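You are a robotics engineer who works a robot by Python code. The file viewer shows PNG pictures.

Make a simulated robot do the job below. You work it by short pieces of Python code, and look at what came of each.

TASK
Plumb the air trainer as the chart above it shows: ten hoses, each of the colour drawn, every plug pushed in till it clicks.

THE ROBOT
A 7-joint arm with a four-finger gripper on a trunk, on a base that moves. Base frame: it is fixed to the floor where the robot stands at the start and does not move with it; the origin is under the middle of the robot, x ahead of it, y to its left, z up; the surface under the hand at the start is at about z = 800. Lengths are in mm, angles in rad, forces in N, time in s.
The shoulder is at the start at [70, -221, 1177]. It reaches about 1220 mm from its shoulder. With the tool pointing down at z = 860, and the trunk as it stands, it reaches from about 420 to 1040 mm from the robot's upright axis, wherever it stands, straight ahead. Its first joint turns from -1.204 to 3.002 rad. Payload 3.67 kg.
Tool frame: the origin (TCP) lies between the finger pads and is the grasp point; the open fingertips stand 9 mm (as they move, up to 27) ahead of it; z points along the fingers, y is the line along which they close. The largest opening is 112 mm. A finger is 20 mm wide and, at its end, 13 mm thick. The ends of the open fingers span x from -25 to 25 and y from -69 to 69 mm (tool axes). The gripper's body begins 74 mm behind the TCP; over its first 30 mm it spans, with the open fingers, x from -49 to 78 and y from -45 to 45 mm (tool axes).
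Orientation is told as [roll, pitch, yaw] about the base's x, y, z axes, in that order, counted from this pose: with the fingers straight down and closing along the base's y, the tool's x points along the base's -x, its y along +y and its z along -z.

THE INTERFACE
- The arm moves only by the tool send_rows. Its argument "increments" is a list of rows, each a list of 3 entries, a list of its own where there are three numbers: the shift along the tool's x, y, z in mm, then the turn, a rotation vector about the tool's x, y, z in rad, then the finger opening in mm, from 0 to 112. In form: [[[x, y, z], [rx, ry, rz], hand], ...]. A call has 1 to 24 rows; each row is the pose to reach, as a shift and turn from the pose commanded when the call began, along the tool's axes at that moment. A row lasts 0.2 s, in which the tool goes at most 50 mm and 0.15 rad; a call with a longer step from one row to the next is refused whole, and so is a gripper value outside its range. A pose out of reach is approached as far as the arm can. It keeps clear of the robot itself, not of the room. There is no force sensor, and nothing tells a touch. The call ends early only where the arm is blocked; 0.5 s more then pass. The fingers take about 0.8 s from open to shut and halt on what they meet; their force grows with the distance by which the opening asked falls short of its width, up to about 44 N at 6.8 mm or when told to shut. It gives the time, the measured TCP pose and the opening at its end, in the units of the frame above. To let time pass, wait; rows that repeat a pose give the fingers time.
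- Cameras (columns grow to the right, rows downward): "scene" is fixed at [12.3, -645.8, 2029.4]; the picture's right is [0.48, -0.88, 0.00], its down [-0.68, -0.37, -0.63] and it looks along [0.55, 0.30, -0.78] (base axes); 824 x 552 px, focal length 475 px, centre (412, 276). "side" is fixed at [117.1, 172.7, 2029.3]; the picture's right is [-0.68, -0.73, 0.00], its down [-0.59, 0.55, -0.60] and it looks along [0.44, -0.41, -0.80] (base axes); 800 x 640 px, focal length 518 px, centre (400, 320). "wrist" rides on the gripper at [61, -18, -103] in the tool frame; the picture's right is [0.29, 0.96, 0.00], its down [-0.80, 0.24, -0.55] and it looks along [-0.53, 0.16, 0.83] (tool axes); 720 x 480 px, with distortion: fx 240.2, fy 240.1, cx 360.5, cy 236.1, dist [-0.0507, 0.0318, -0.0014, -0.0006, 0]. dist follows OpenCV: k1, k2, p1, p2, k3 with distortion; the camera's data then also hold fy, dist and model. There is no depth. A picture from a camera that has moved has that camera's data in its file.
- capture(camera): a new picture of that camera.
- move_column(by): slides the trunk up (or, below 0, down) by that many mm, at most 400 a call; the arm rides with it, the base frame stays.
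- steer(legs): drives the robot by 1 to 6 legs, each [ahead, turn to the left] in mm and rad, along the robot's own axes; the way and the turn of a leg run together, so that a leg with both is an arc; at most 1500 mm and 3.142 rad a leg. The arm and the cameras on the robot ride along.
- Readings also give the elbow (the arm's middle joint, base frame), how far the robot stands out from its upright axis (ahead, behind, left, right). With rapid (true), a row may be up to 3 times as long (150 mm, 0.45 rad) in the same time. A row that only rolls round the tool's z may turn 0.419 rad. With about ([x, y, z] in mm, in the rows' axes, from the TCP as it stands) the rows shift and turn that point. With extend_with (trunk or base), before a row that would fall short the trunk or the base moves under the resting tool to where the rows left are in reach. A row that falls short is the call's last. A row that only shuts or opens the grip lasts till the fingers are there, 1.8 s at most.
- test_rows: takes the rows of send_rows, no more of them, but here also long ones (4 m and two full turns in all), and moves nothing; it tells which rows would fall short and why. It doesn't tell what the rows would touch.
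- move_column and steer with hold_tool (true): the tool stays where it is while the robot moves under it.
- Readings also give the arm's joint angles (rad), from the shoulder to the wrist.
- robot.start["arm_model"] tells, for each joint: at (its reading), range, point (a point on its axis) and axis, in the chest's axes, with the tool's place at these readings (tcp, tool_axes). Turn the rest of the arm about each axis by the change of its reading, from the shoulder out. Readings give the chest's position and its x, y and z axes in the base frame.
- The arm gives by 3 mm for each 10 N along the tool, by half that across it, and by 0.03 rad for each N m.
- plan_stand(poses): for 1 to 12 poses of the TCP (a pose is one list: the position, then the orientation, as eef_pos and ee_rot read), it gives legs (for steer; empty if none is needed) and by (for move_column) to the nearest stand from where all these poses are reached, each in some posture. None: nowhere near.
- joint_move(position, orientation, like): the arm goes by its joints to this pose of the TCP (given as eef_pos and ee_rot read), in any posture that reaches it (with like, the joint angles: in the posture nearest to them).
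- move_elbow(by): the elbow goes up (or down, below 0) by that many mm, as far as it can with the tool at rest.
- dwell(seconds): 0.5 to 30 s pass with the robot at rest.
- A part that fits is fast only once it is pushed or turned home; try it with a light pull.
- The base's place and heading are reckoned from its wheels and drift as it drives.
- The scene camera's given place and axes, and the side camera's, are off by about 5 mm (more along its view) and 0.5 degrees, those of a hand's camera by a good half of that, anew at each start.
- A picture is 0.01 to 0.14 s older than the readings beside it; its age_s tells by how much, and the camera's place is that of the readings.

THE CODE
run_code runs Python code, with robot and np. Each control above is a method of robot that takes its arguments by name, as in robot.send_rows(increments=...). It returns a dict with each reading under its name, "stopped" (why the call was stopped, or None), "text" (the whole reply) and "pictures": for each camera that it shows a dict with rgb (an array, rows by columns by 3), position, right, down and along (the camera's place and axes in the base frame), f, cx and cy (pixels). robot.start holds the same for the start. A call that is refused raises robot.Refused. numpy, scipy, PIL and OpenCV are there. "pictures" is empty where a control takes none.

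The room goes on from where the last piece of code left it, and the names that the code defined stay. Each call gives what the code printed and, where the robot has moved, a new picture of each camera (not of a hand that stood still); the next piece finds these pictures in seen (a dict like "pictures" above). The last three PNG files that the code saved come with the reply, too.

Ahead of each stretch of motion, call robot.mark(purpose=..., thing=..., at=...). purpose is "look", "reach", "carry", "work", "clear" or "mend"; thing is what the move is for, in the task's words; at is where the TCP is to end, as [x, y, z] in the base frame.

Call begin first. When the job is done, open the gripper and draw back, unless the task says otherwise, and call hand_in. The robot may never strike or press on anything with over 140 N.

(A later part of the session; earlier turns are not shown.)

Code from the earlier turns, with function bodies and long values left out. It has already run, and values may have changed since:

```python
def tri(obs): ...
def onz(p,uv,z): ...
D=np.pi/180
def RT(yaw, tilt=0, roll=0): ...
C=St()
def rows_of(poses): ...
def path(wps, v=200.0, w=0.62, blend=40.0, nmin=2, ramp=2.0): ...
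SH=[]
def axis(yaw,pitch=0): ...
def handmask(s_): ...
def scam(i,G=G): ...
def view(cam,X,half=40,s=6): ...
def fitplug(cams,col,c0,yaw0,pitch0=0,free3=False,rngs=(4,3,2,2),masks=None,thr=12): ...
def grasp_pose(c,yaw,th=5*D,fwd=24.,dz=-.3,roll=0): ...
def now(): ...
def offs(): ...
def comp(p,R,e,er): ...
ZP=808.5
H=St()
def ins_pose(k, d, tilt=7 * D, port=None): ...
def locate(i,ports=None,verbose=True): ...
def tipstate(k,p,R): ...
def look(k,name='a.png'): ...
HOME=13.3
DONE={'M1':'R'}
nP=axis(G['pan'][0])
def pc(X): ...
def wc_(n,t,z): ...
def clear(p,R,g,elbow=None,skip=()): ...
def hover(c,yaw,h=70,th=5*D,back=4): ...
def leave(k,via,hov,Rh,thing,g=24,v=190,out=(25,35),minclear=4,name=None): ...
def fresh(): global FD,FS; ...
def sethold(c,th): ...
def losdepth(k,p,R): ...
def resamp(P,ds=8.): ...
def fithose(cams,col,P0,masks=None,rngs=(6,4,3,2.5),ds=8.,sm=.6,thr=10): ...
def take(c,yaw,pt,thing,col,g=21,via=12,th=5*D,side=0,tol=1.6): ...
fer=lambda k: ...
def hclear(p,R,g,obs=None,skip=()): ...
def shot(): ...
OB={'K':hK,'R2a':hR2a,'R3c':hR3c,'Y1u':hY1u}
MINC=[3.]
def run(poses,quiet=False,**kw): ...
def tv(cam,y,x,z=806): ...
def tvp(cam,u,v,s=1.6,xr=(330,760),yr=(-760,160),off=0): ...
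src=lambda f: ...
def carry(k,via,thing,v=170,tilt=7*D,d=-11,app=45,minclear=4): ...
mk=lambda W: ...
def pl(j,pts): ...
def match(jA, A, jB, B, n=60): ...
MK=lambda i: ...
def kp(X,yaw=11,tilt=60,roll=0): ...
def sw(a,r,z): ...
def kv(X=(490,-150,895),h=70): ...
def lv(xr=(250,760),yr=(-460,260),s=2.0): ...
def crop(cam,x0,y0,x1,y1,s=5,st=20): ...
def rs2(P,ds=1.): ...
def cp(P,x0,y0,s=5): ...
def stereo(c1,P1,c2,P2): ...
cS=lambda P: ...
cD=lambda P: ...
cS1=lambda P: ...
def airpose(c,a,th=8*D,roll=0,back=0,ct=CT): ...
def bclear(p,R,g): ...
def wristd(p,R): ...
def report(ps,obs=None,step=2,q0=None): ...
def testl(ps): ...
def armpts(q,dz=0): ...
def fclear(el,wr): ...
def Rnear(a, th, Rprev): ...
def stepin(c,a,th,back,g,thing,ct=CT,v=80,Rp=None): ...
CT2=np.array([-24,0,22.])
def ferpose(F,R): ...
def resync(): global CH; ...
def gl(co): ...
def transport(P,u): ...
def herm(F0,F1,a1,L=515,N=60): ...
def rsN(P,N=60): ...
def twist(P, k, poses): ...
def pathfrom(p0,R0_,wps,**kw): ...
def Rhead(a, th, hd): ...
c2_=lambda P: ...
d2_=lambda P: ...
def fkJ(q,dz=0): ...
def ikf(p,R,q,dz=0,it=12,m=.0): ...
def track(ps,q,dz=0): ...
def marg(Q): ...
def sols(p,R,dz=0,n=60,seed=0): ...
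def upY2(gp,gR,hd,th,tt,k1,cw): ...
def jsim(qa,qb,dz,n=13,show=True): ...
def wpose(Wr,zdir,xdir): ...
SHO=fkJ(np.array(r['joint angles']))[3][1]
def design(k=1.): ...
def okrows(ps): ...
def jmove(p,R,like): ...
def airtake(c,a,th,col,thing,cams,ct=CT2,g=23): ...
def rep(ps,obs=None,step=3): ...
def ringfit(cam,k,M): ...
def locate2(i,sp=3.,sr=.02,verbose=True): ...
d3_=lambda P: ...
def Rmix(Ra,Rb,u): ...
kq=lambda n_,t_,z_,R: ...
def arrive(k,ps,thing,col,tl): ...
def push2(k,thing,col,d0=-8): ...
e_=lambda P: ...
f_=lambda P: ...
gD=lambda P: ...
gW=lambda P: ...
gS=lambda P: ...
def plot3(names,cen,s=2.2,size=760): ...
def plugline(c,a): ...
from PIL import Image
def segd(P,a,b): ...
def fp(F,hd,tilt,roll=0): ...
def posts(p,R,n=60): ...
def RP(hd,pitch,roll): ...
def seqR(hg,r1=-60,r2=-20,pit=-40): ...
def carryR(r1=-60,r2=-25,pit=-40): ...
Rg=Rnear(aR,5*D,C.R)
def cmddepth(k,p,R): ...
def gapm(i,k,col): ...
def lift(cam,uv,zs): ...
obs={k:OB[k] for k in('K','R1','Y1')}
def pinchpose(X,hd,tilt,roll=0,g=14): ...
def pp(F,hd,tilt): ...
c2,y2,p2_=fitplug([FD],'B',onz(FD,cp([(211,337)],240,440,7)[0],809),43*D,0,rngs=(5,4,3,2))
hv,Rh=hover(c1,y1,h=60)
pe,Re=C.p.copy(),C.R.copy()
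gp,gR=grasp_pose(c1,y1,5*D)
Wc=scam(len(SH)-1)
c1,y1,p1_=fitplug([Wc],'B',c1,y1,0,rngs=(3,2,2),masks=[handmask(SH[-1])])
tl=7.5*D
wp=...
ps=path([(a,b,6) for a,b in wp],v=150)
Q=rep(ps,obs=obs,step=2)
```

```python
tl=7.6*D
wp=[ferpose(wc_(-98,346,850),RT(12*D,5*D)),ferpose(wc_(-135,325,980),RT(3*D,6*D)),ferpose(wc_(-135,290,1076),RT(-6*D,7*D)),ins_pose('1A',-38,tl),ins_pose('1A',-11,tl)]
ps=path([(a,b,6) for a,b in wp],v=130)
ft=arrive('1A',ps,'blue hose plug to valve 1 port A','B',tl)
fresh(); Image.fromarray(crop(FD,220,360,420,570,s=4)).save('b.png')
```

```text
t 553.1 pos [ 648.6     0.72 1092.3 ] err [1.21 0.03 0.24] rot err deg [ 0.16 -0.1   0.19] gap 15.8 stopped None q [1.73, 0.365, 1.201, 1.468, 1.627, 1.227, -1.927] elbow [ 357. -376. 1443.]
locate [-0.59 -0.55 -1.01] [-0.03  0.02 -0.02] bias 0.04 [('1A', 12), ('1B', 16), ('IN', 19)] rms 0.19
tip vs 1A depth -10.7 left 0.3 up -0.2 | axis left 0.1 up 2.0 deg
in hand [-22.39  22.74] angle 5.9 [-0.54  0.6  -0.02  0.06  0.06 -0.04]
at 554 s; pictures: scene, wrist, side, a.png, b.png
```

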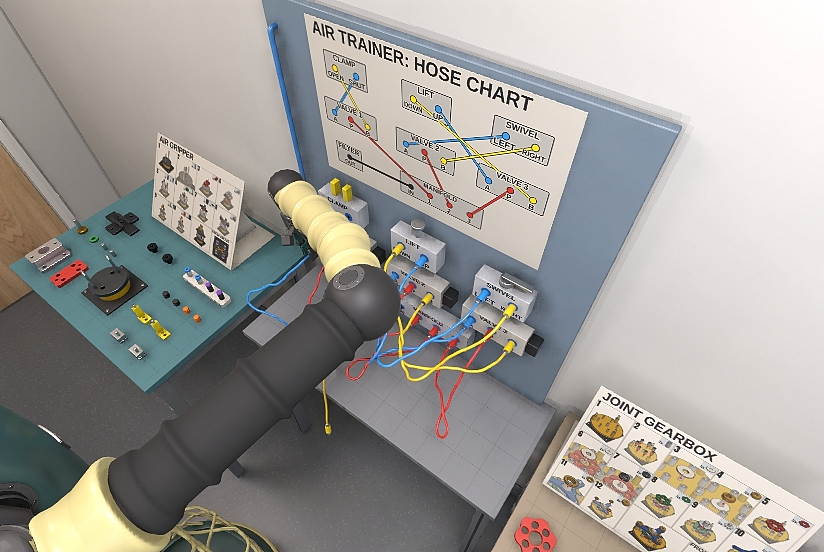

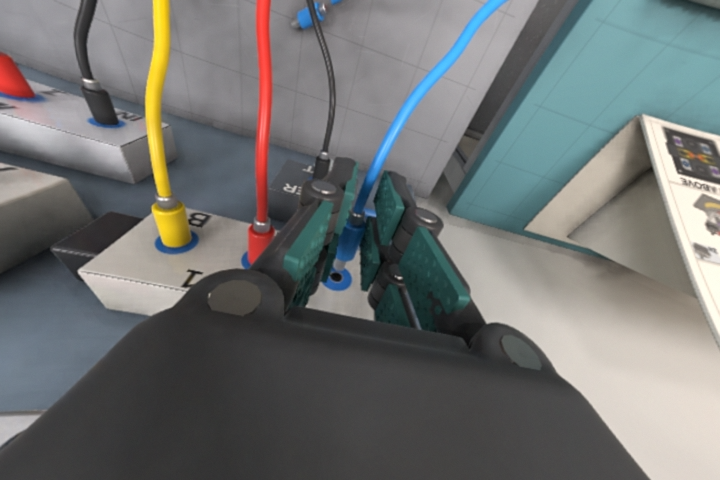

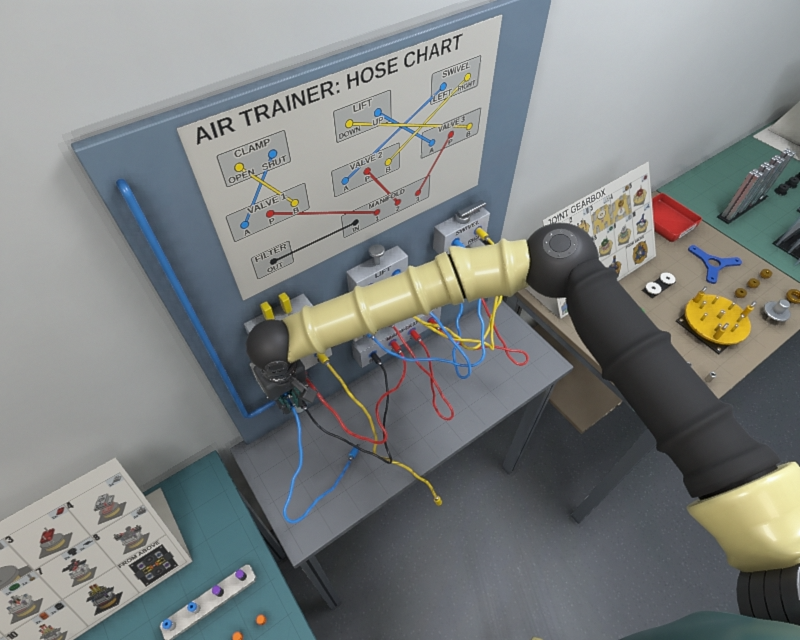

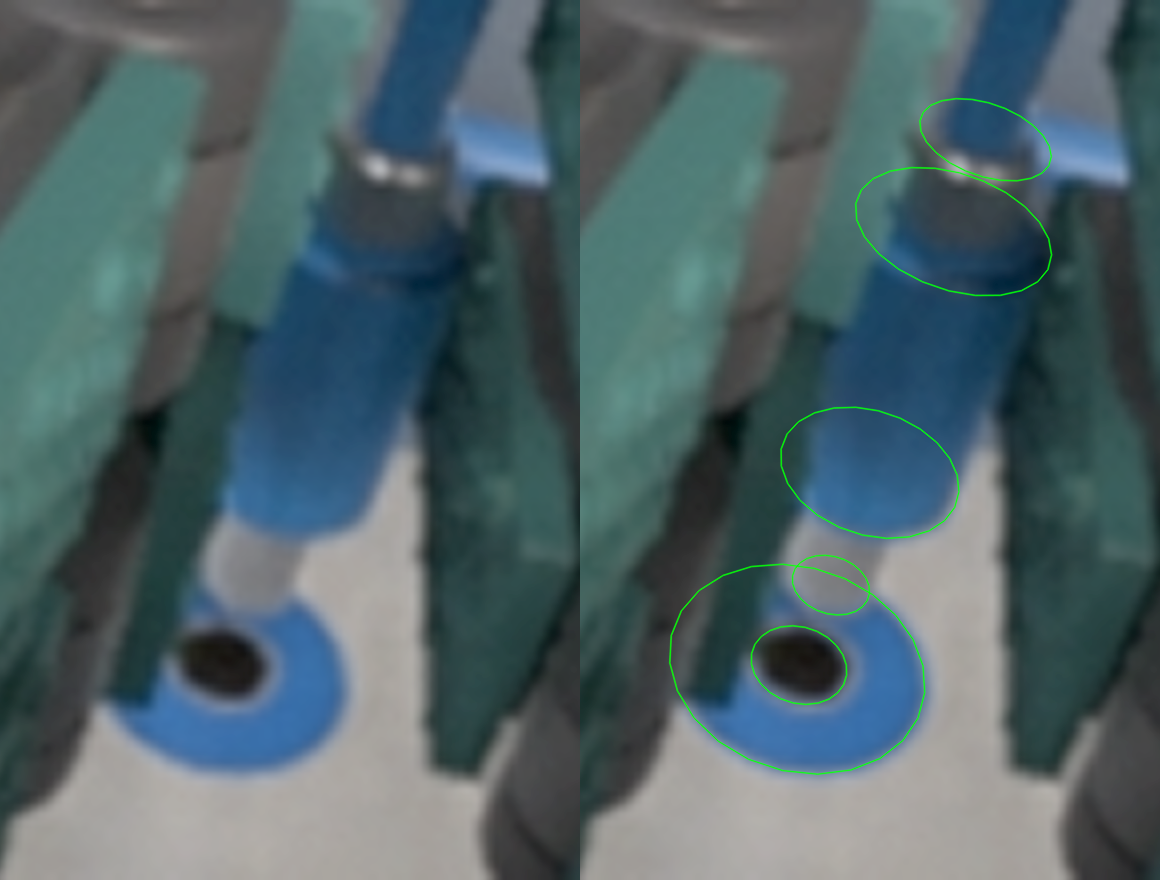

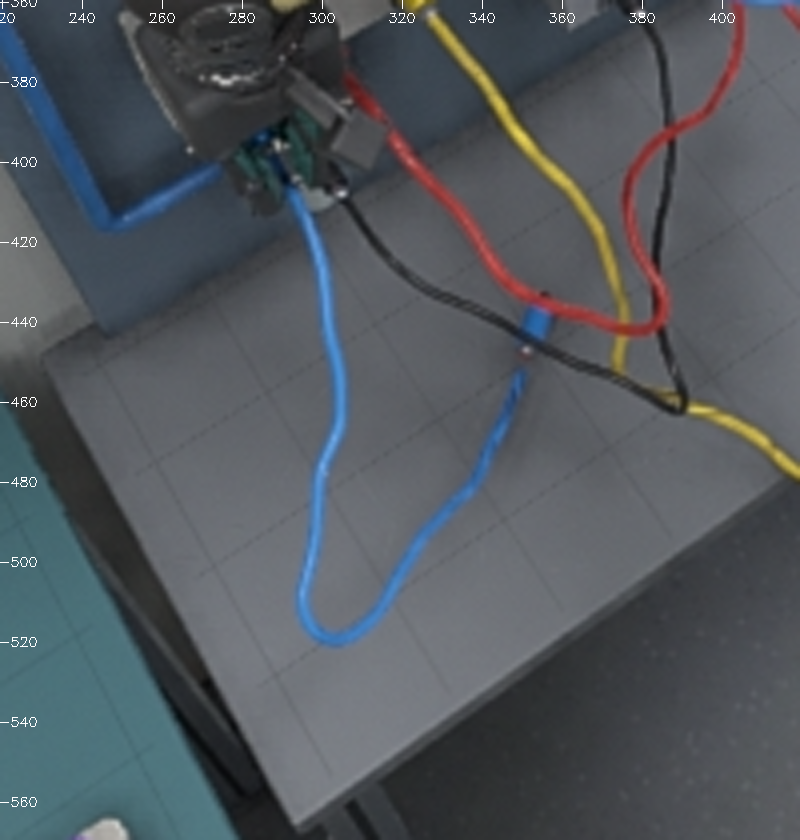

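```python
sethold(*ft); H.tilt=7.6*D
push2('1A','blue hose plug in valve 1 port A','B')
```

```text
tip vs 1A depth 6.2 left 0.4 up 1.0 | axis left -0.1 up 1.2 deg
los 7.270982663144524
Traceback (most recent call last):
  File "code330", line 2, in <module>
    push2('1A','blue hose plug in valve 1 port A','B')
    ~~~~~^^^^^^^^^^^^^^^^^^^^^^^^^^^^^^^^^^^^^^^^^^^^^
  File "code261", line 8, in push2
    push(k,thing,col,10)
    ~~~~^^^^^^^^^^^^^^^^
  File "code119", line 4, in run
    if cl[0]<min(MINC[0],c0-.5): raise RuntimeError('too close: %s'%(cl,))
                                 ^^^^^^^^^^^^^^^^^^^^^^^^^^^^^^^^^^^^^^^^^
RuntimeError: too close: (-0.8, 'bulge', 'top', 2)
at 555 s; pictures: scene, wrist, side
```

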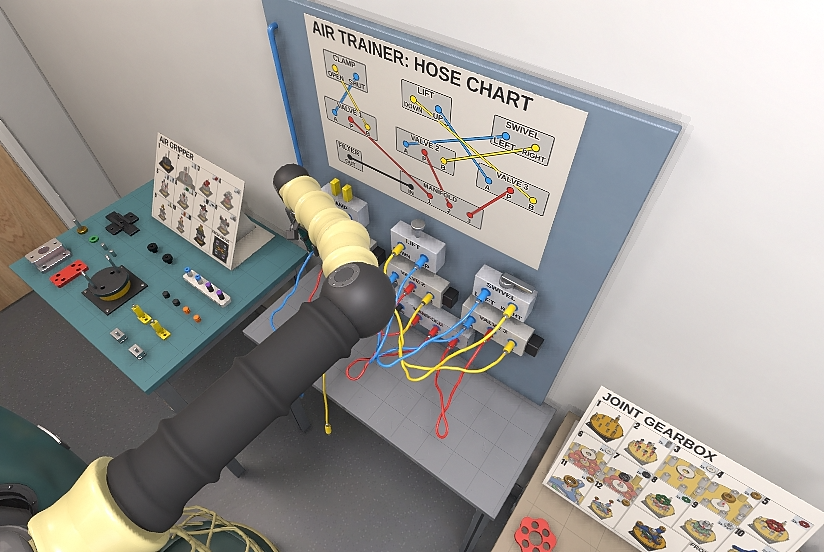

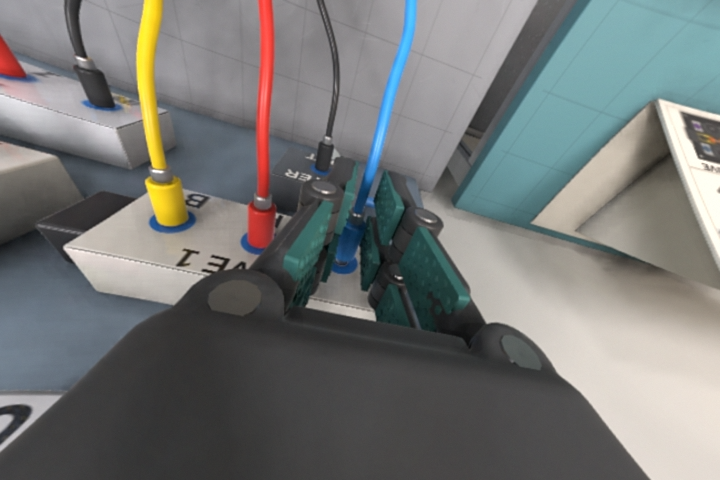

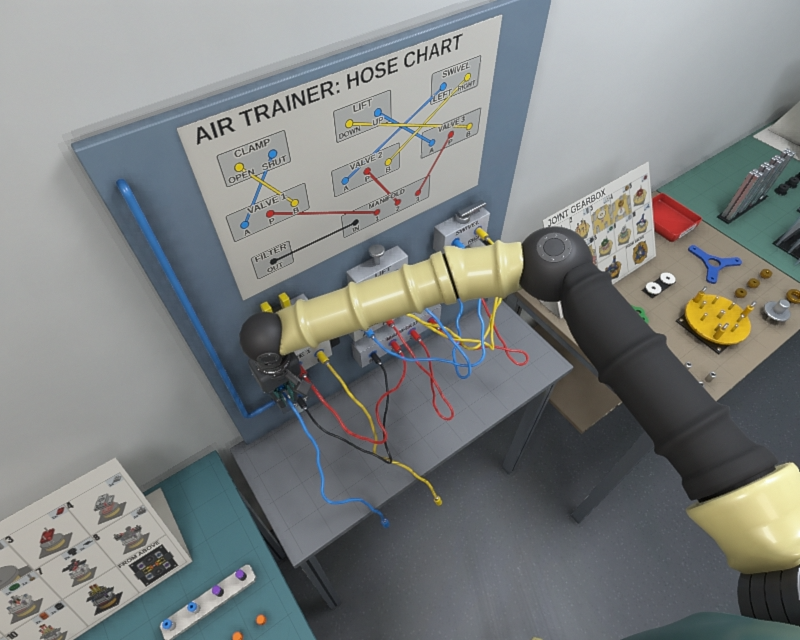

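```python
def press(k,thing,col,ds=(13,16.5,19),pl=4.3):
    robot.mark(purpose='work',thing=thing,at=ins_pose(k,HOME,H.tilt)[0].tolist())
    MINC[0]=-3.
    try: run([(*comp(*ins_pose(k,d,H.tilt),H.e,H.er),H.g) for d in ds],quiet=True)
    finally: MINC[0]=3.
    shot(); i=len(SH)-1; p,R=locate(i,verbose=False); tipstate(k,p,R); l1=losdepth(k,p,R); d1=cmddepth(k,p,R); print('los',l1,'raw cmd',cmddepth(k,C.p,C.R)); look(k); a=np.array(Image.open('a.png'))[150:750]
    if abs(l1-13.6)>1.5: print('NOT HOME?'); return
    raw=cmddepth(k,*comp(*ins_pose(k,10,H.tilt),H.e,H.er))-10
    MINC[0]=0.
    try: run([(*comp(*ins_pose(k,d,H.tilt),H.e,H.er),H.g) for d in(d1,d1-pl-raw)],quiet=True)
    finally: MINC[0]=3.
    shot(); i=len(SH)-1; p,R=locate(i,verbose=False); tipstate(k,p,R); l2=losdepth(k,p,R); print('los',l2,'raw cmd',cmddepth(k,C.p,C.R)); look(k)
    Image.fromarray(np.hstack([a,np.array(Image.open('a.png'))[150:750,:580]])).save('a.png')
    H.home=d1
    if l1-l2<1.3: DONE[k]=col; print('holds')
    else: print('CAME OUT')
press('1A','blue hose plug in valve 1 port A','B',pl=4.0)
```

```text
tip vs 1A depth 12.2 left 0.5 up 1.2 | axis left -0.0 up 0.7 deg
los 13.404937868810867 raw cmd 18.74215543193407
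tip vs 1A depth 12.1 left 0.4 up 1.4 | axis left 0.0 up 1.8 deg
los 13.477618173640602 raw cmd 8.217311264090071
holds
at 558 s; pictures: scene, wrist, side, a.png
```

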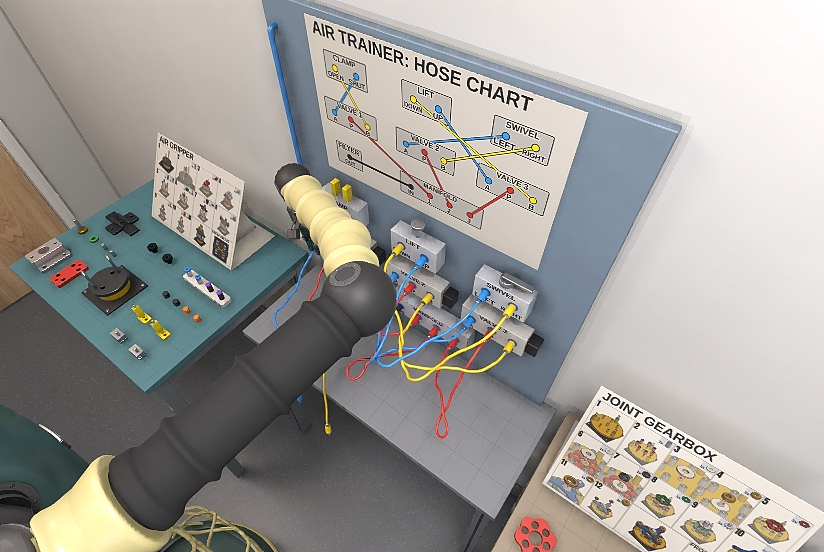

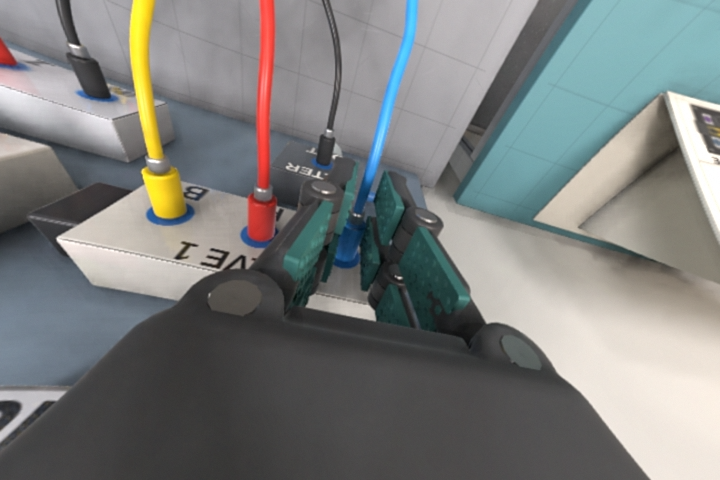

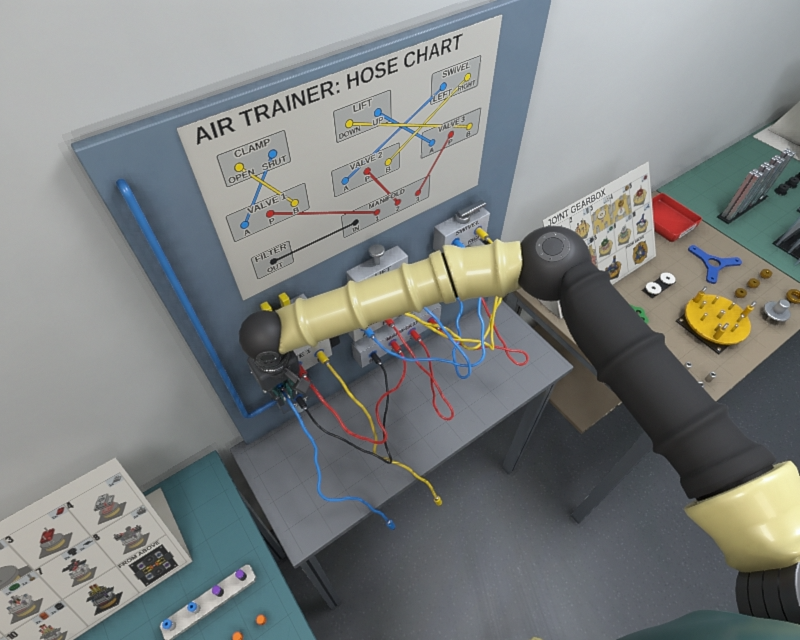

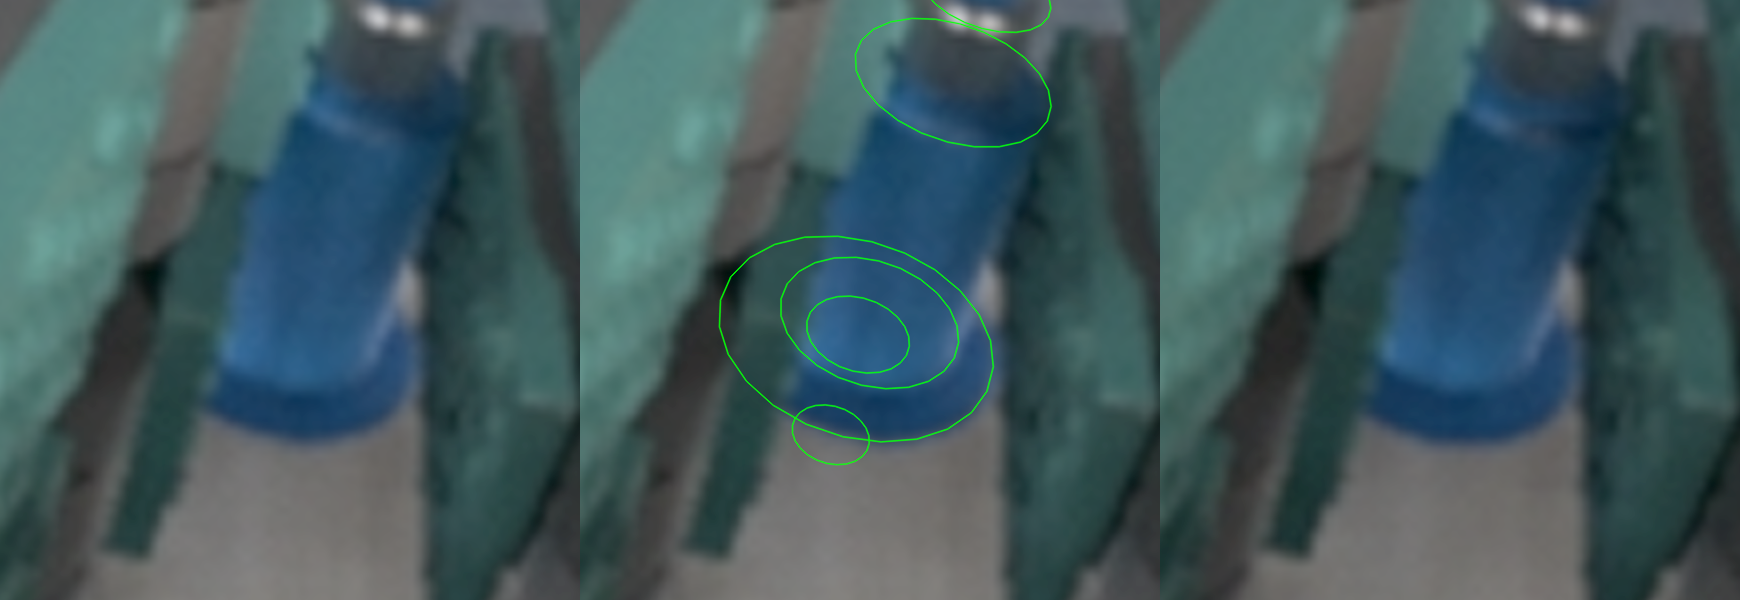

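```python
fresh()
Image.fromarray(crop(FD,270,380,460,550,s=5)).save('b.png')
Image.fromarray(crop(FS,250,240,380,450,s=5)).save('a.png')
aY=OB['Y1'][-1]-OB['Y1'][-3]; aY/=np.linalg.norm(aY)
cY,yY,pY=fitplug([FS,FD],'Y',OB['Y1'][-1]+aY*21,np.arctan2(aY[1],aY[0]),np.arcsin(aY[2]),free3=True,rngs=(6,4,3,2,2)); aY=axis(yY,pY); print(pc(cY),aY)
```

```text
plug [ 362.15 -183.14  677.84] yaw 101.1 pitch -98.3 n [26, 25] rms 0.61
[[-322.88   65.51  677.84]] [ 0.03 -0.14 -0.99]
at 558 s; pictures: b.png, a.png
```

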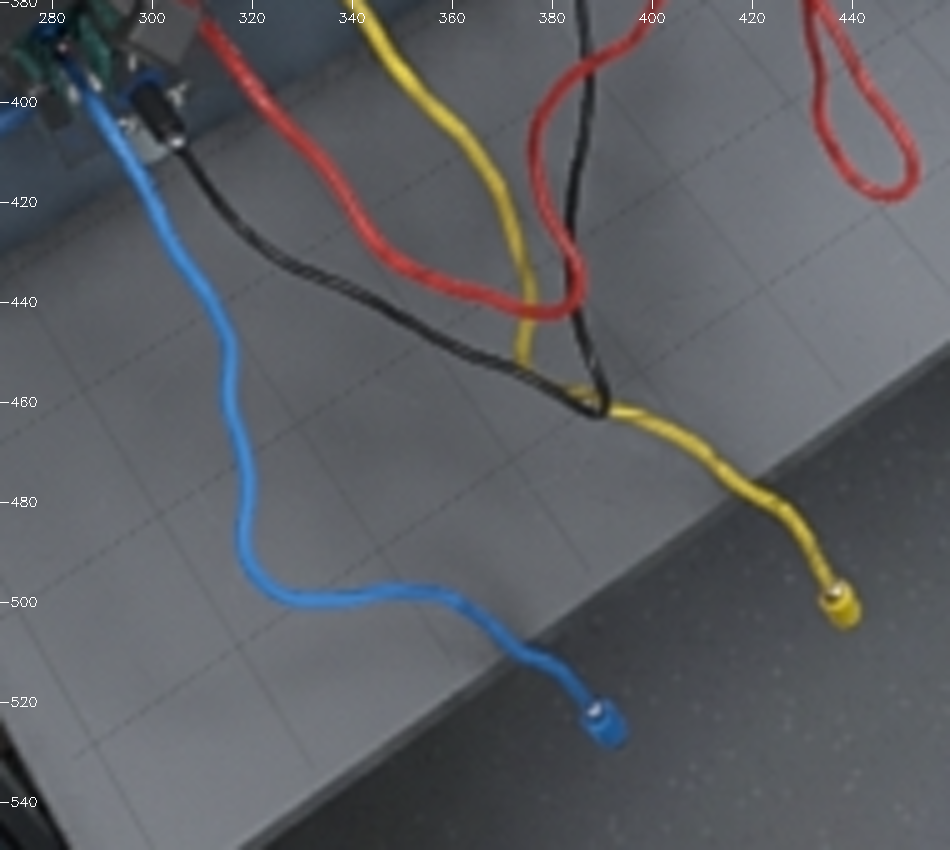

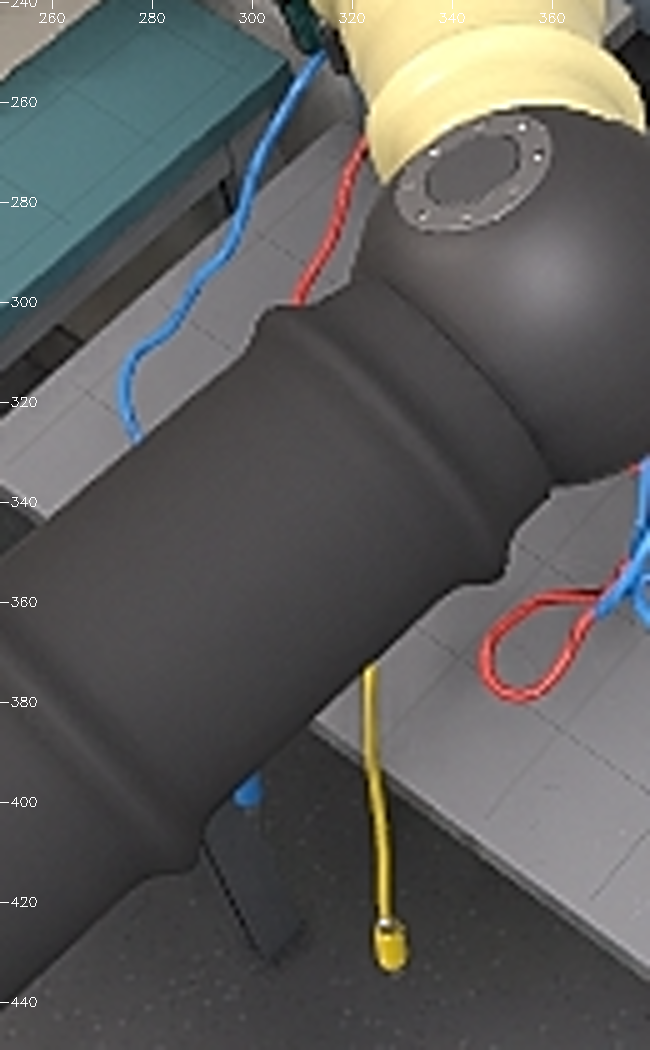

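```python
XB,*r=tri([(FD,cp([(606,728)],270,380,5)[0]),(FS,cp([(247,790)],250,240,5)[0])]); print(pc(XB),r)
up=stereo(FS,cp([(320,58),(270,135),(245,205),(228,250),(200,280),(170,325),(135,355),(123,395),(135,438)],250,240,5),FD,cp([(92,100),(140,175),(175,250),(210,300),(230,350),(230,410),(248,490),(245,555),(275,592)],270,380,5))
print(np.round(pc(up[::len(up)//8])).tolist())
z0=up[-1][2]
rest=lift(FD,cp([(330,600),(400,592),(450,598),(515,650),(555,665),(594,710)],270,380,5),np.interp([1,2,3,4,5,6],[0,3,4,5,6],[z0,825,802,775,XB[2]+20]))
OB['B1']=fithose([FS,FD],'B',np.vstack([fer('1A'),up,rest]),rngs=(6,4,3)); OB.pop('B1p',None)
print(np.round(pc(resamp(OB['B1'],30.))).astype(int).tolist())
plot3(['K','R1','Y1','B1'],(-170,170,920),s=1.4,size=760)
```

```text
[[-302.06  199.79  682.23]] [[np.float64(0.2769841008672545), np.float64(0.27698410086725495)]]
[[-61.0, 285.0, 1068.0], [-87.0, 283.0, 1057.0], [-110.0, 284.0, 1040.0], [-131.0, 284.0, 1018.0], [-151.0, 284.0, 994.0], [-169.0, 295.0, 972.0], [-188.0, 303.0, 950.0], [-207.0, 316.0, 930.0], [-223.0, 315.0, 900.0]]
hose B N 68 seen [35, 66] len 519
[[-37, 286, 1078], [-66, 285, 1068], [-93, 284, 1055], [-116, 285, 1035], [-137, 283, 1013], [-156, 286, 989], [-174, 297, 967], [-193, 305, 945], [-211, 318, 925], [-228, 311, 901], [-234, 292, 878], [-237, 270, 857], [-245, 250, 836], [-260, 237, 812], [-274, 227, 787], [-282, 215, 760], [-288, 208, 731], [-292, 204, 701]]
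at 558 s; pictures: a.png
```

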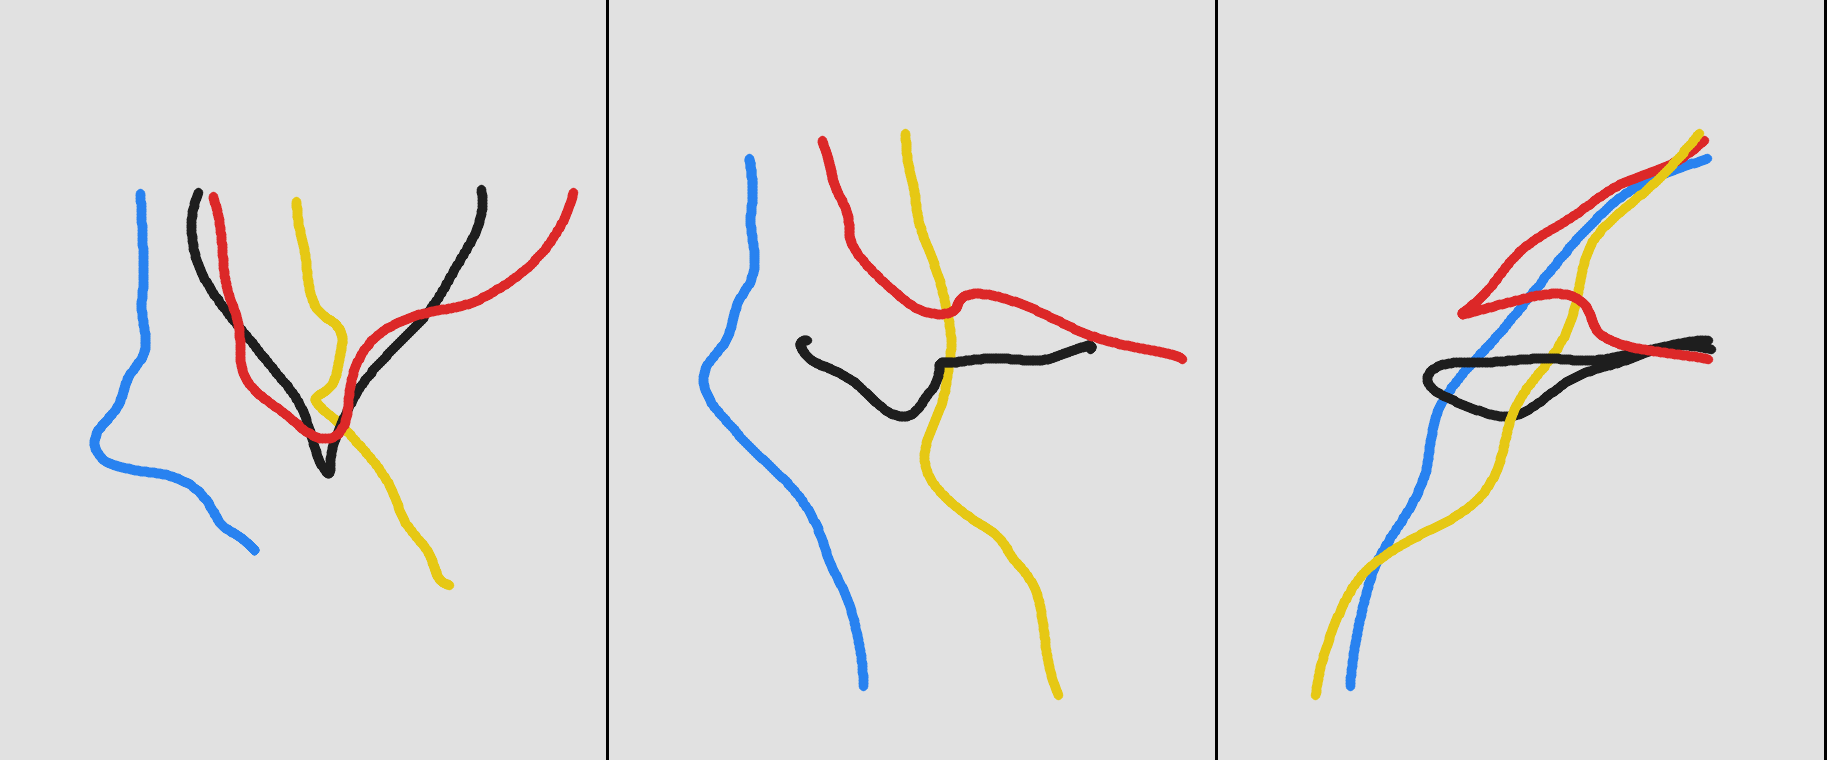

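```python
Hsave=(H.c.copy(),H.th)
sethold(np.array([-24.,0,22.]),5*D)
def carryY(r1,r2,pit=-35):
    wp=[ferpose(wc_(-365,85,735),Rmix(Rg,RP(105,pit,r1),.35)),ferpose(wc_(-385,160,835),RP(105,pit,r1)),ferpose(wc_(-375,240,930),RP(85,0,r2)),ferpose(wc_(-310,268,1070),RP(50,14,r2/2)),ferpose(wc_(-200,266,1185),RP(12,12,0)),ferpose(wc_(-110,263,1200),RP(-6,3,0)),ins_pose('OPEN',-11,6.5*D)]
    return [(a,b,6) for a,b in wp]
res=[]
for hg in (-40,-20,0,20,45):
    Rg=Rhead(aY,5*D,hg*D); pg=cY-Rg@CT2; S=posts(pg,Rg,50)
    print(hg,len(S),'bench',bclear(pg,Rg,23),[np.round(q,1).tolist() for q in S if q[6]<-2.3])
    for r1,r2 in ((-60,-30),(-75,-50),(-40,-10),(-90,-70),(-20,20)):
        ps=pathfrom(pg,Rg,carryY(r1,r2),v=170)
        for q0 in S:
            Q,E=track(ps,q0)
            if E.max()<1: res.append((round(marg(Q),2),round(np.abs(np.diff(Q,axis=0)).max(),2),hg,r1,r2,q0,Q[-1]))
res.sort(key=lambda r:-(min(r[0],.3)-r[1]*.5))
for r in res[:12]: print([float(x) for x in r[:5]],np.round(r[5],2),np.round(r[6],2),np.round(armpts(r[5])[0]),np.round(armpts(r[6])[0]))
sethold(*Hsave)
```

```text
-40 3 bench (52.4, 'tip', 'bench') []
-20 4 bench (57.1, 'tip', 'bench') []
0 7 bench (53.3, 'tip', 'bench') []
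20 8 bench (49.2, 'tip', 'bench') []
45 6 bench (47.2, 'tip', 'bench') []
at 558 s; pictures: none, as the robot has not moved
```

```python
sethold(np.array([-24.,0,22.]),5*D)
for hg in (-60,-40,-20,0,20,60,80):
    Rg=Rhead(aY,5*D,hg*D); pg=cY-Rg@CT2; S=posts(pg,Rg,120)
    ps=pathfrom(pg,Rg,carryY(-60,-30),v=170)
    print('hg',hg,len(ps),np.round(pg-Rg[:,2]*221.5))
    for q0 in sorted(S,key=lambda q:q[4]):
        Q,E=track(ps,q0); j=int(np.argmax(E>1)) if E.max()>1 else -1
        print('  ',np.round(q0,2),np.round(armpts(q0)[0]),'fail',j,np.round(Q[j],2))
sethold(*Hsave)
```

```text
hg -60 35 [241.  29. 690.]
   [ 1.18 -0.29  0.13  1.36 -1.84 -1.89  0.05] [ 309.  -70. 1156.] fail -1 [ 2.09  0.3   0.88  1.49 -1.09 -1.1   1.07]
   [ 0.07  0.17  2.3   1.36 -1.37  1.84  1.82] [ -79. -285.  864.] fail 20 [0.19 0.19 2.49 2.31 0.   1.89 2.55]
   [-0.01  0.09  2.46  1.36  1.63 -1.72 -1.34] [-115. -247.  858.] fail 16 [-0.09  0.17  2.5   2.32  2.78 -1.59 -1.11]
hg -40 34 [177. -24. 695.]
   [-0.13  0.2   2.47  1.52 -1.58  1.39  1.77] [-177. -303.  865.] fail 19 [ 0.17  0.16  2.52  2.31 -0.03  1.89  2.51]
   [ 0.29  0.45  1.78  1.52 -1.05  1.88  1.9 ] [   7. -417.  917.] fail 19 [0.23 0.23 2.46 2.31 0.05 1.89 2.62]
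   [ 0.03  0.35  2.17  1.52  1.8  -1.62 -1.34] [-100. -372.  880.] fail 14 [-0.03  0.33  2.38  2.31  2.76 -1.54 -1.  ]
hg -20 33 [134. -98. 705.]
   [-0.21  0.35  2.46  1.64 -1.59  1.06  1.8 ] [-211. -379.  887.] fail 19 [0.24 0.15 2.52 2.3  0.03 1.95 2.64]
   [ 0.08  0.55  2.01  1.64 -1.3   1.41  1.84] [ -88. -467.  920.] fail 19 [0.27 0.19 2.49 2.3  0.08 1.96 2.69]
   [ 0.49  0.6   1.42  1.64 -0.97  1.75  2.  ] [  69. -488.  980.] fail 19 [0.41 0.35 2.34 2.3  0.26 1.91 2.92]
   [-0.2   0.36  2.45  1.64  1.56 -1.07 -1.34] [-208. -383.  887.] fail 14 [-0.11  0.16  2.52  2.32  2.77 -1.57 -1.14]
   [ 0.06  0.54  2.04  1.64  1.82 -1.39 -1.3 ] [ -95. -463.  918.] fail 13 [ 0.01  0.39  2.31  2.31  2.76 -1.55 -0.94]
   [ 0.5   0.6   1.4   1.64  2.18 -1.76 -1.13] [  74. -487.  982.] fail 14 [-0.03  0.26  2.42  2.31  2.81 -1.61 -1.  ]
hg 0 34 [ 121. -180.  716.]
   [-0.07  0.64  2.2   1.71 -1.48  0.95  1.9 ] [-149. -508.  943.] fail 19 [ 0.19  0.16  2.51  2.31 -0.01  1.9   2.54]
   [ 0.3   0.75  1.66  1.71 -1.25  1.28  1.98] [ -13. -550.  993.] fail 19 [0.23 0.21 2.47 2.31 0.05 1.9  2.62]
   [ 0.72  0.69  1.08  1.71 -0.99  1.59  2.13] [ 128. -527. 1049.] fail 20 [0.41 0.33 2.36 2.3  0.26 1.93 2.93]
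   [ 0.99  0.49  0.64  1.71 -0.7   1.83  2.34] [ 240. -448. 1098.] fail 20 [0.42 0.34 2.36 2.3  0.27 1.93 2.94]
   [ 0.3   0.75  1.67  1.71  1.89 -1.27 -1.17] [ -16. -550.  991.] fail 14 [-0.04  0.3   2.4   2.31  2.77 -1.56 -1.02]
   [ 0.82  0.64  0.93  1.71  2.23 -1.67 -0.95] [ 166. -508. 1065.] fail 15 [-0.07  0.16  2.5   2.32  2.8  -1.62 -1.09]
hg 20 35 [ 136. -263.  729.]
   [-0.16  0.71  2.37  1.73 -1.81  0.52  2.19] [-176. -540.  967.] fail 20 [ 0.18  0.16  2.52  2.31 -0.01  1.9   2.54]
   [ 0.22  0.86  1.82  1.73 -1.51  0.84  2.14] [ -50. -594. 1023.] fail 20 [0.21 0.19 2.49 2.31 0.02 1.91 2.59]
   [ 0.66  0.84  1.21  1.73 -1.3   1.15  2.2 ] [  80. -589. 1078.] fail 21 [0.42 0.33 2.36 2.3  0.26 1.93 2.94]
   [ 0.96  0.7   0.76  1.73 -1.11  1.41  2.3 ] [ 184. -540. 1119.] fail 21 [0.41 0.33 2.37 2.3  0.25 1.93 2.93]
   [ 1.16  0.41  0.33  1.73 -0.82  1.71  2.51] [ 291. -420. 1156.] fail 21 [0.41 0.32 2.37 2.3  0.25 1.93 2.93]
   [-0.17  0.7   2.39  1.73  1.31 -0.5  -0.95] [-181. -537.  965.] fail 16 [-0.08  0.15  2.51  2.32  2.8  -1.62 -1.11]
   [ 0.12  0.84  1.96  1.73  1.57 -0.77 -1.01] [ -81. -587. 1010.] fail 15 [ 0.02  0.36  2.33  2.31  2.79 -1.58 -0.93]
   [ 0.45  0.88  1.5   1.73  1.74 -1.   -0.98] [  16. -598. 1052.] fail 16 [-0.07  0.17  2.5   2.32  2.8  -1.62 -1.09]
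   [ 1.02  0.64  0.64  1.73  2.09 -1.48 -0.8 ] [ 214. -517. 1130.] fail 15 [-0.03  0.31  2.38  2.31  2.78 -1.57 -1.  ]
   [ 1.21  0.24  0.15  1.73  2.5  -1.84 -0.49] [ 324. -340. 1165.] fail 16 [-0.07  0.17  2.49  2.32  2.81 -1.63 -1.08]
hg 60 38 [ 242. -384.  749.]
   [-0.04 -0.28 -2.46  1.59 -1.99 -1.67  1.27] [-127. -101.  871.] fail 3 [-0.18 -0.33 -2.51  1.73 -1.86 -1.44  1.57]
   [ 1.06  0.84  0.78  1.59 -1.92  0.88  2.84] [ 171. -592. 1178.] fail 24 [0.4  0.33 2.37 2.3  0.25 1.92 2.91]
   [ 1.31  0.43  0.14  1.59 -1.44  1.37  2.78] [ 312. -436. 1223.] fail 24 [0.43 0.35 2.34 2.3  0.28 1.91 2.95]
   [ 1.3   0.07 -0.24  1.59 -1.08  1.74  2.9 ] [ 352. -269. 1204.] fail 24 [0.43 0.35 2.34 2.3  0.28 1.91 2.95]
   [-0.04  0.79  2.46  1.59 -0.49 -0.55  0.86] [-123. -577.  996.] fail 19 [-0.09  0.16  2.51  2.32  2.79 -1.6  -1.11]
   [ 0.14  0.9   2.16  1.59 -0.05 -0.51  0.54] [ -69. -611. 1038.] fail 19 [-0.09  0.16  2.51  2.32  2.79 -1.6  -1.11]
   [ 0.53  0.97  1.59  1.59  0.61 -0.58  0.05] [  26. -632. 1100.] fail 18 [-0.04  0.31  2.39  2.31  2.76 -1.54 -1.02]
   [ 0.78  0.95  1.23  1.59  0.9  -0.69 -0.14] [  86. -626. 1135.] fail 19 [-0.08  0.17  2.5   2.32  2.79 -1.61 -1.1 ]
   [-0.04 -0.28 -2.46  1.59  1.15  1.67 -1.87] [-127. -101.  871.] fail 3 [-0.18 -0.34 -2.51  1.73  1.28  1.45 -1.57]
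   [ 1.25  0.63  0.39  1.59  1.51 -1.15 -0.36] [ 260. -516. 1212.] fail 18 [ 0.01  0.37  2.33  2.31  2.78 -1.57 -0.94]
   [ 1.32  0.24 -0.07  1.59  1.89 -1.57 -0.31] [ 343. -347. 1218.] fail 18 [-0.03  0.33  2.38  2.31  2.76 -1.55 -1.  ]
hg 80 40 [ 321. -412.  755.]
   [ 0.96  0.88  1.07  1.45 -2.69  0.82 -2.85] [ 143. -603. 1159.] fail 8 [-0.14  0.85  2.36  1.88 -2.28  0.27 -2.95]
   [ 0.24  0.85  2.19  1.45 -0.55 -0.85  0.97] [ -30. -594. 1029.] fail 21 [-0.09  0.17  2.5   2.32  2.79 -1.6  -1.11]
   [ 0.46  0.92  1.84  1.45 -0.23 -0.78  0.76] [  23. -614. 1075.] fail 21 [-0.09  0.17  2.5   2.32  2.79 -1.6  -1.11]
   [ 0.83  0.92  1.28  1.45  0.26 -0.79  0.42] [ 108. -614. 1137.] fail 21 [-0.07  0.19  2.48  2.32  2.79 -1.6  -1.08]
   [ 1.08  0.82  0.85  1.45  0.64 -0.88  0.17] [ 180. -586. 1181.] fail 21 [-0.05  0.22  2.45  2.32  2.81 -1.62 -1.04]
   [ 1.35  0.32  0.01  1.45  1.44 -1.39 -0.15] [ 336. -387. 1236.] fail 21 [-0.08  0.17  2.5   2.32  2.79 -1.6  -1.1 ]
   [ 1.27 -0.04 -0.44  1.45  1.88 -1.79 -0.12] [ 350. -216. 1194.] fail 21 [-0.05  0.22  2.46  2.32  2.81 -1.62 -1.05]
   [ 0.1   0.76  2.47  1.45  2.34  0.94 -2.02] [ -72. -562.  989.] fail 5 [-0.15  0.8   2.51  1.77  2.7   0.38 -1.93]
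   [ 0.29  0.87  2.11  1.45  2.66  0.83 -2.22] [ -18. -601. 1040.] fail 5 [-0.13  0.82  2.48  1.76  2.75  0.37 -1.97]
at 558 s; pictures: none, as the robot has not moved
```

```python
Rg=Rhead(aY,5*D,25*D); pg=cY-Rg@CT2; hovY=pg-Rg[:,2]*55
p_,R_=comp(*ins_pose('1A',H.home,H.tilt),H.e,H.er)
viaY=[(wc_(-200,285,1150),RT(-55*D,5*D)),(wc_(-335,215,1050),RT(-125*D,0)),(wc_(-385,120,880),Rmix(RT(-165*D,0),Rg,.35))]
a1=pathfrom(p_,R_,[(p_-nP*25+[0,0,35],R_,27)]+[(a,b,24) for a,b in viaY]+[(hovY,Rg,23)],v=190)
a1b=pathfrom(hovY,Rg,[(pg,Rg,23)],v=70)
obsY={k:OB[k] for k in OB}
Q=rep(a1[2:],obs=obsY,step=4)
print(min(fclear(*armpts(q)) for q in Q),min(round(np.linalg.norm(armpts(q)[1]-SHO)) for q in Q))
Hsave=(H.c.copy(),H.th); sethold(np.array([-24.,0,22.]),5*D)
def carryY2():
    wp=[ferpose(wc_(-368,85,740),Rmix(Rg,RT(175*D,0),.35)),ferpose(wc_(-378,150,835),RT(165*D,-12*D)),ferpose(wc_(-352,240,925),RT(165*D,5*D)),ferpose(wc_(-305,255,1060),RT(205*D,12*D)),ferpose(wc_(-245,250,1160),RT(265*D,12*D)),ferpose(wc_(-150,258,1198),RT(335*D,9*D)),ferpose(wc_(-98,263,1200),RT(352.5*D,7*D)),ins_pose('OPEN',-11,6.5*D)]
    return [(a,b,6) for a,b in wp]
a2=pathfrom(pg,Rg,carryY2(),v=165)
Q2,E=track(a1b+a2,Q[-1])
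for q,e,P in list(zip(Q2[len(a1b):],E[len(a1b):],a2))[::4]:
    el,wr=armpts(q); print(np.round(pc(P[0]+P[1]@(H.c-H.a*21))[0]),np.round(q,2),round(e,1),np.round(el),round(np.linalg.norm(wr-SHO)),hclear(*P,skip=('Y1',)),fclear(el,wr))
rows=a1[::-1][::4][::-1]+[a1b[-1]]+a2[::-1][::4][::-1]; print(len(a1),len(a2),len(rows)); print(robot.test_rows(increments=rows_of(rows))['text'][:400])
sethold(*Hsave)
```

```text
[ 565.   11. 1141.] [ 1.83  0.4   1.2   1.67  1.68  1.31 -1.29] 0.0 [ 343. -392. 1491.] (60.6, 'tip', 'B1') (311.6, 'tip', 'bench')
[ 495.   12. 1137.] [ 1.86  0.42  1.17  1.82  1.71  1.3  -0.7 ] 0.0 [ 334. -406. 1505.] (99.4, 'tip', 'B1') (308.4, 'tip', 'bench')
[ 438.   -9. 1098.] [ 1.85  0.48  1.12  1.96  1.67  1.23 -0.13] 0.0 [ 325. -433. 1495.] (92.3, 'tip', 'R1') (270.2, 'tip', 'bench')
[ 382.  -29. 1058.] [1.83 0.53 1.07 2.1  1.58 1.15 0.44] 0.0 [ 315. -460. 1479.] (115.8, 'tip', 'R1') (231.6, 'tip', 'bench')
[340. -76. 968.] [1.7  0.68 0.95 2.28 1.01 1.01 1.1 ] 0.0 [ 286. -525. 1410.] (86.5, 'tip', 'K') (153.8, 'tip', 'bench')
[ 307. -128.  867.] [1.35 0.85 0.93 2.32 0.2  1.09 1.62] 0.0 [ 214. -593. 1276.] (94.1, 'tip', 'Y1') (85.7, 'tip', 'bench')
[ 300. -174.  781.] [ 1.01  0.94  0.93  2.12 -0.73  1.05  1.92] 0.0 [ 129. -626. 1185.] (54.4, 'tip', 'Y1') (64.6, 'tip', 'bench')
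[ 294. -211.  711.] [ 0.8   0.88  0.95  1.78 -1.34  1.24  2.27] 0.0 [ 104. -603. 1116.] (50.6, 'tip', 'Y1') (79.5, 'tip', 'bench')
rows 32 margin 0.18 max step 0.24 panel (37.1, 'tip', 'plug1A', 0) hose (33.2, 'tip', 'B1', 0) bench (64.0, 'tip', 'bench')
(130, 'B2') 464
[-328.   70.  702.] [ 0.84  0.83  0.98  1.76 -1.23  1.17  2.25] 0.0 [ 127. -586. 1114.] 693 (117.9, 'tip', 'B1') (195, 'Y1')
[-364.   86.  739.] [ 0.95  0.89  1.02  2.08 -0.56  1.08  1.93] 0.0 [ 136. -608. 1159.] 569 (118.1, 'tip', 'B1') (229, 'Y1')
[-372.  118.  788.] [1.08 0.81 1.14 2.21 0.18 1.25 1.84] 0.0 [ 192. -578. 1186.] 515 (106.3, 'tip', 'B1') (159, 'B2')
[-374.  161.  846.] [1.19 0.71 1.32 2.16 0.86 1.38 1.85] 0.0 [ 247. -533. 1213.] 537 (91.7, 'cam', 'K') (90, 'B2')
[-348.  239.  936.] [1.29 0.59 1.47 2.01 1.35 1.43 1.65] 0.0 [ 297. -480. 1250.] 599 (92.0, 'cam', 'R1') (74, 'B2')
[-316.  252. 1030.] [1.43 0.52 1.52 1.92 1.57 1.58 1.13] 0.0 [ 326. -451. 1309.] 632 (112.3, 'knuckle', 'R1') (117, 'B2')
[-286.  253. 1092.] [1.51 0.48 1.54 1.87 1.63 1.7  0.62] 0.0 [ 340. -430. 1350.] 653 (120.2, 'tip', 'R1') (156, 'B2')
[-258.  250. 1139.] [1.58 0.46 1.55 1.85 1.6  1.76 0.12] 0.0 [ 344. -423. 1383.] 660 (141.0, 'tip', 'R1') (188, 'B2')
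[-223.  251. 1169.] [ 1.62  0.47  1.56  1.83  1.55  1.76 -0.4 ] 0.0 [ 343. -424. 1402.] 668 (143.2, 'tip', 'R1') (208, 'B2')
[-184.  254. 1184.] [ 1.64  0.48  1.57  1.8   1.5   1.7  -0.95] 0.0 [ 339. -432. 1410.] 681 (134.8, 'tip', 'R1') (215, 'B2')
[-141.  259. 1198.] [ 1.64  0.5   1.59  1.72  1.49  1.62 -1.53] 0.0 [ 336. -439. 1412.] 707 (130.1, 'tip', 'R1') (217, 'B2')
[ -60.  263. 1197.] [ 1.63  0.44  1.6   1.49  1.51  1.59 -1.97] 0.0 [ 347. -414. 1407.] 785 (100.1, 'tip', 'R1') (202, 'B2')
34 45 22
would fall short: row 16, 17 (row 16: the arm would meet the robot's body; short by 67.0 mm and 3.857 rad; another posture of the arm reaches the last pose; with extend_with the robot looks for a place from which the rows are in reach)
at 558 s; pictures: scene, wrist, side
```

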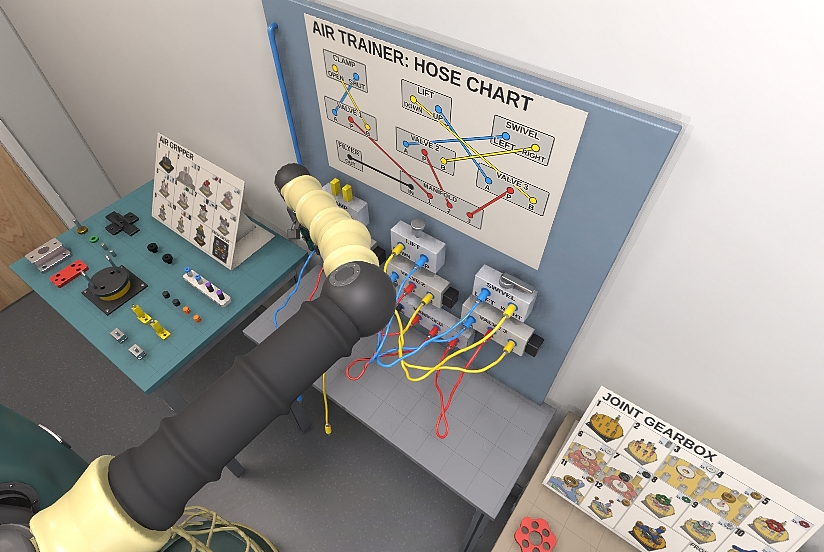

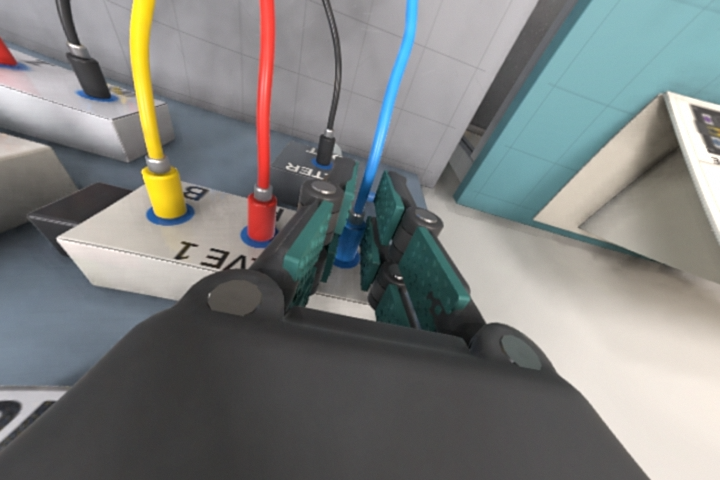

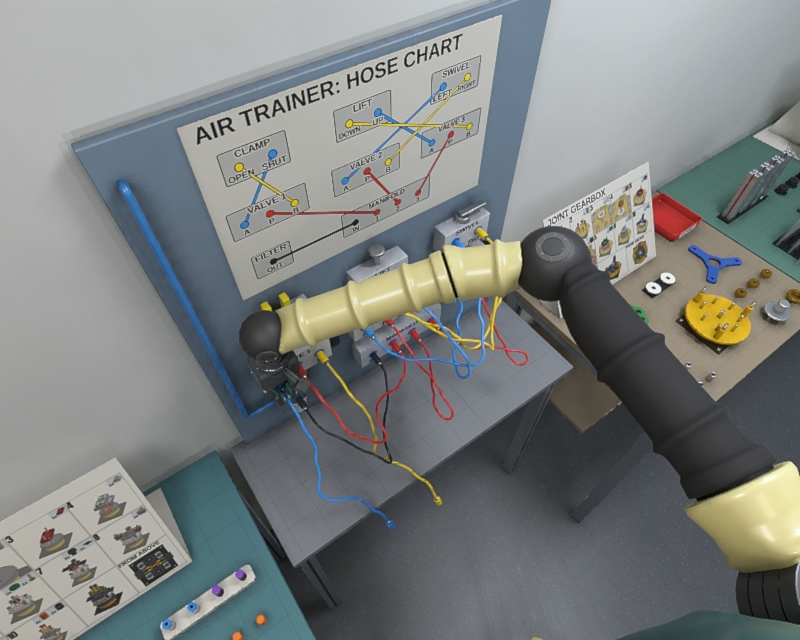

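```python
leave('1A',viaY,hovY,Rg,'free plug of the yellow hose from 1B',g=23,name='blue hose plug in valve 1 port A')
fresh(); W1=scam(len(SH)-1)
cY2,yY,pY=fitplug([FS,FD,W1],'Y',cY,yY,pY,free3=True,rngs=(6,4,3,2,2),masks=[None,None,handmask(SH[-1])]); print(pc(cY2),cY2-cY,axis(yY,pY),offs())
Image.fromarray(view(W1,cY2,70,6)[0]).save('a.png')
Image.fromarray(crop(FS,240,230,420,450,s=4)).save('b.png')
Image.fromarray(crop(FD,260,330,470,550,s=4)).save('c.png')
```

```text
34 clearance (42.8, 'tip', 'plug1P', 0)
t 564.3 pos [ 320.02 -103.79  913.5 ] err [-0.59 -1.08 -1.99] rot err deg [0.03 0.05 0.08] gap 23.5 stopped None q [1.494, 0.791, 0.979, 2.321, 0.616, 1.07, 1.365] elbow [ 246. -570. 1328.]
t 566.8 pos [ 295.65 -211.59  712.5 ] err [ 1.42 -0.22  1.56] rot err deg [ 0.17 -0.03  0.11] gap 23.5 stopped None q [0.784, 0.885, 0.979, 1.778, -1.354, 1.216, 2.274] elbow [  97. -605. 1116.]
plug [ 362.9  -183.58  678.88] yaw 70.4 pitch -95.2 n [26, 24, 7] rms 0.64
[[-322.08   65.17  678.88]] [ 0.75 -0.44  1.03] [-0.03 -0.09 -1.  ] (array([ 1.17, -0.99,  0.12]), array([ 0., -0.,  0.]))
at 567 s; pictures: scene, wrist, side, a.png, b.png, c.png
```

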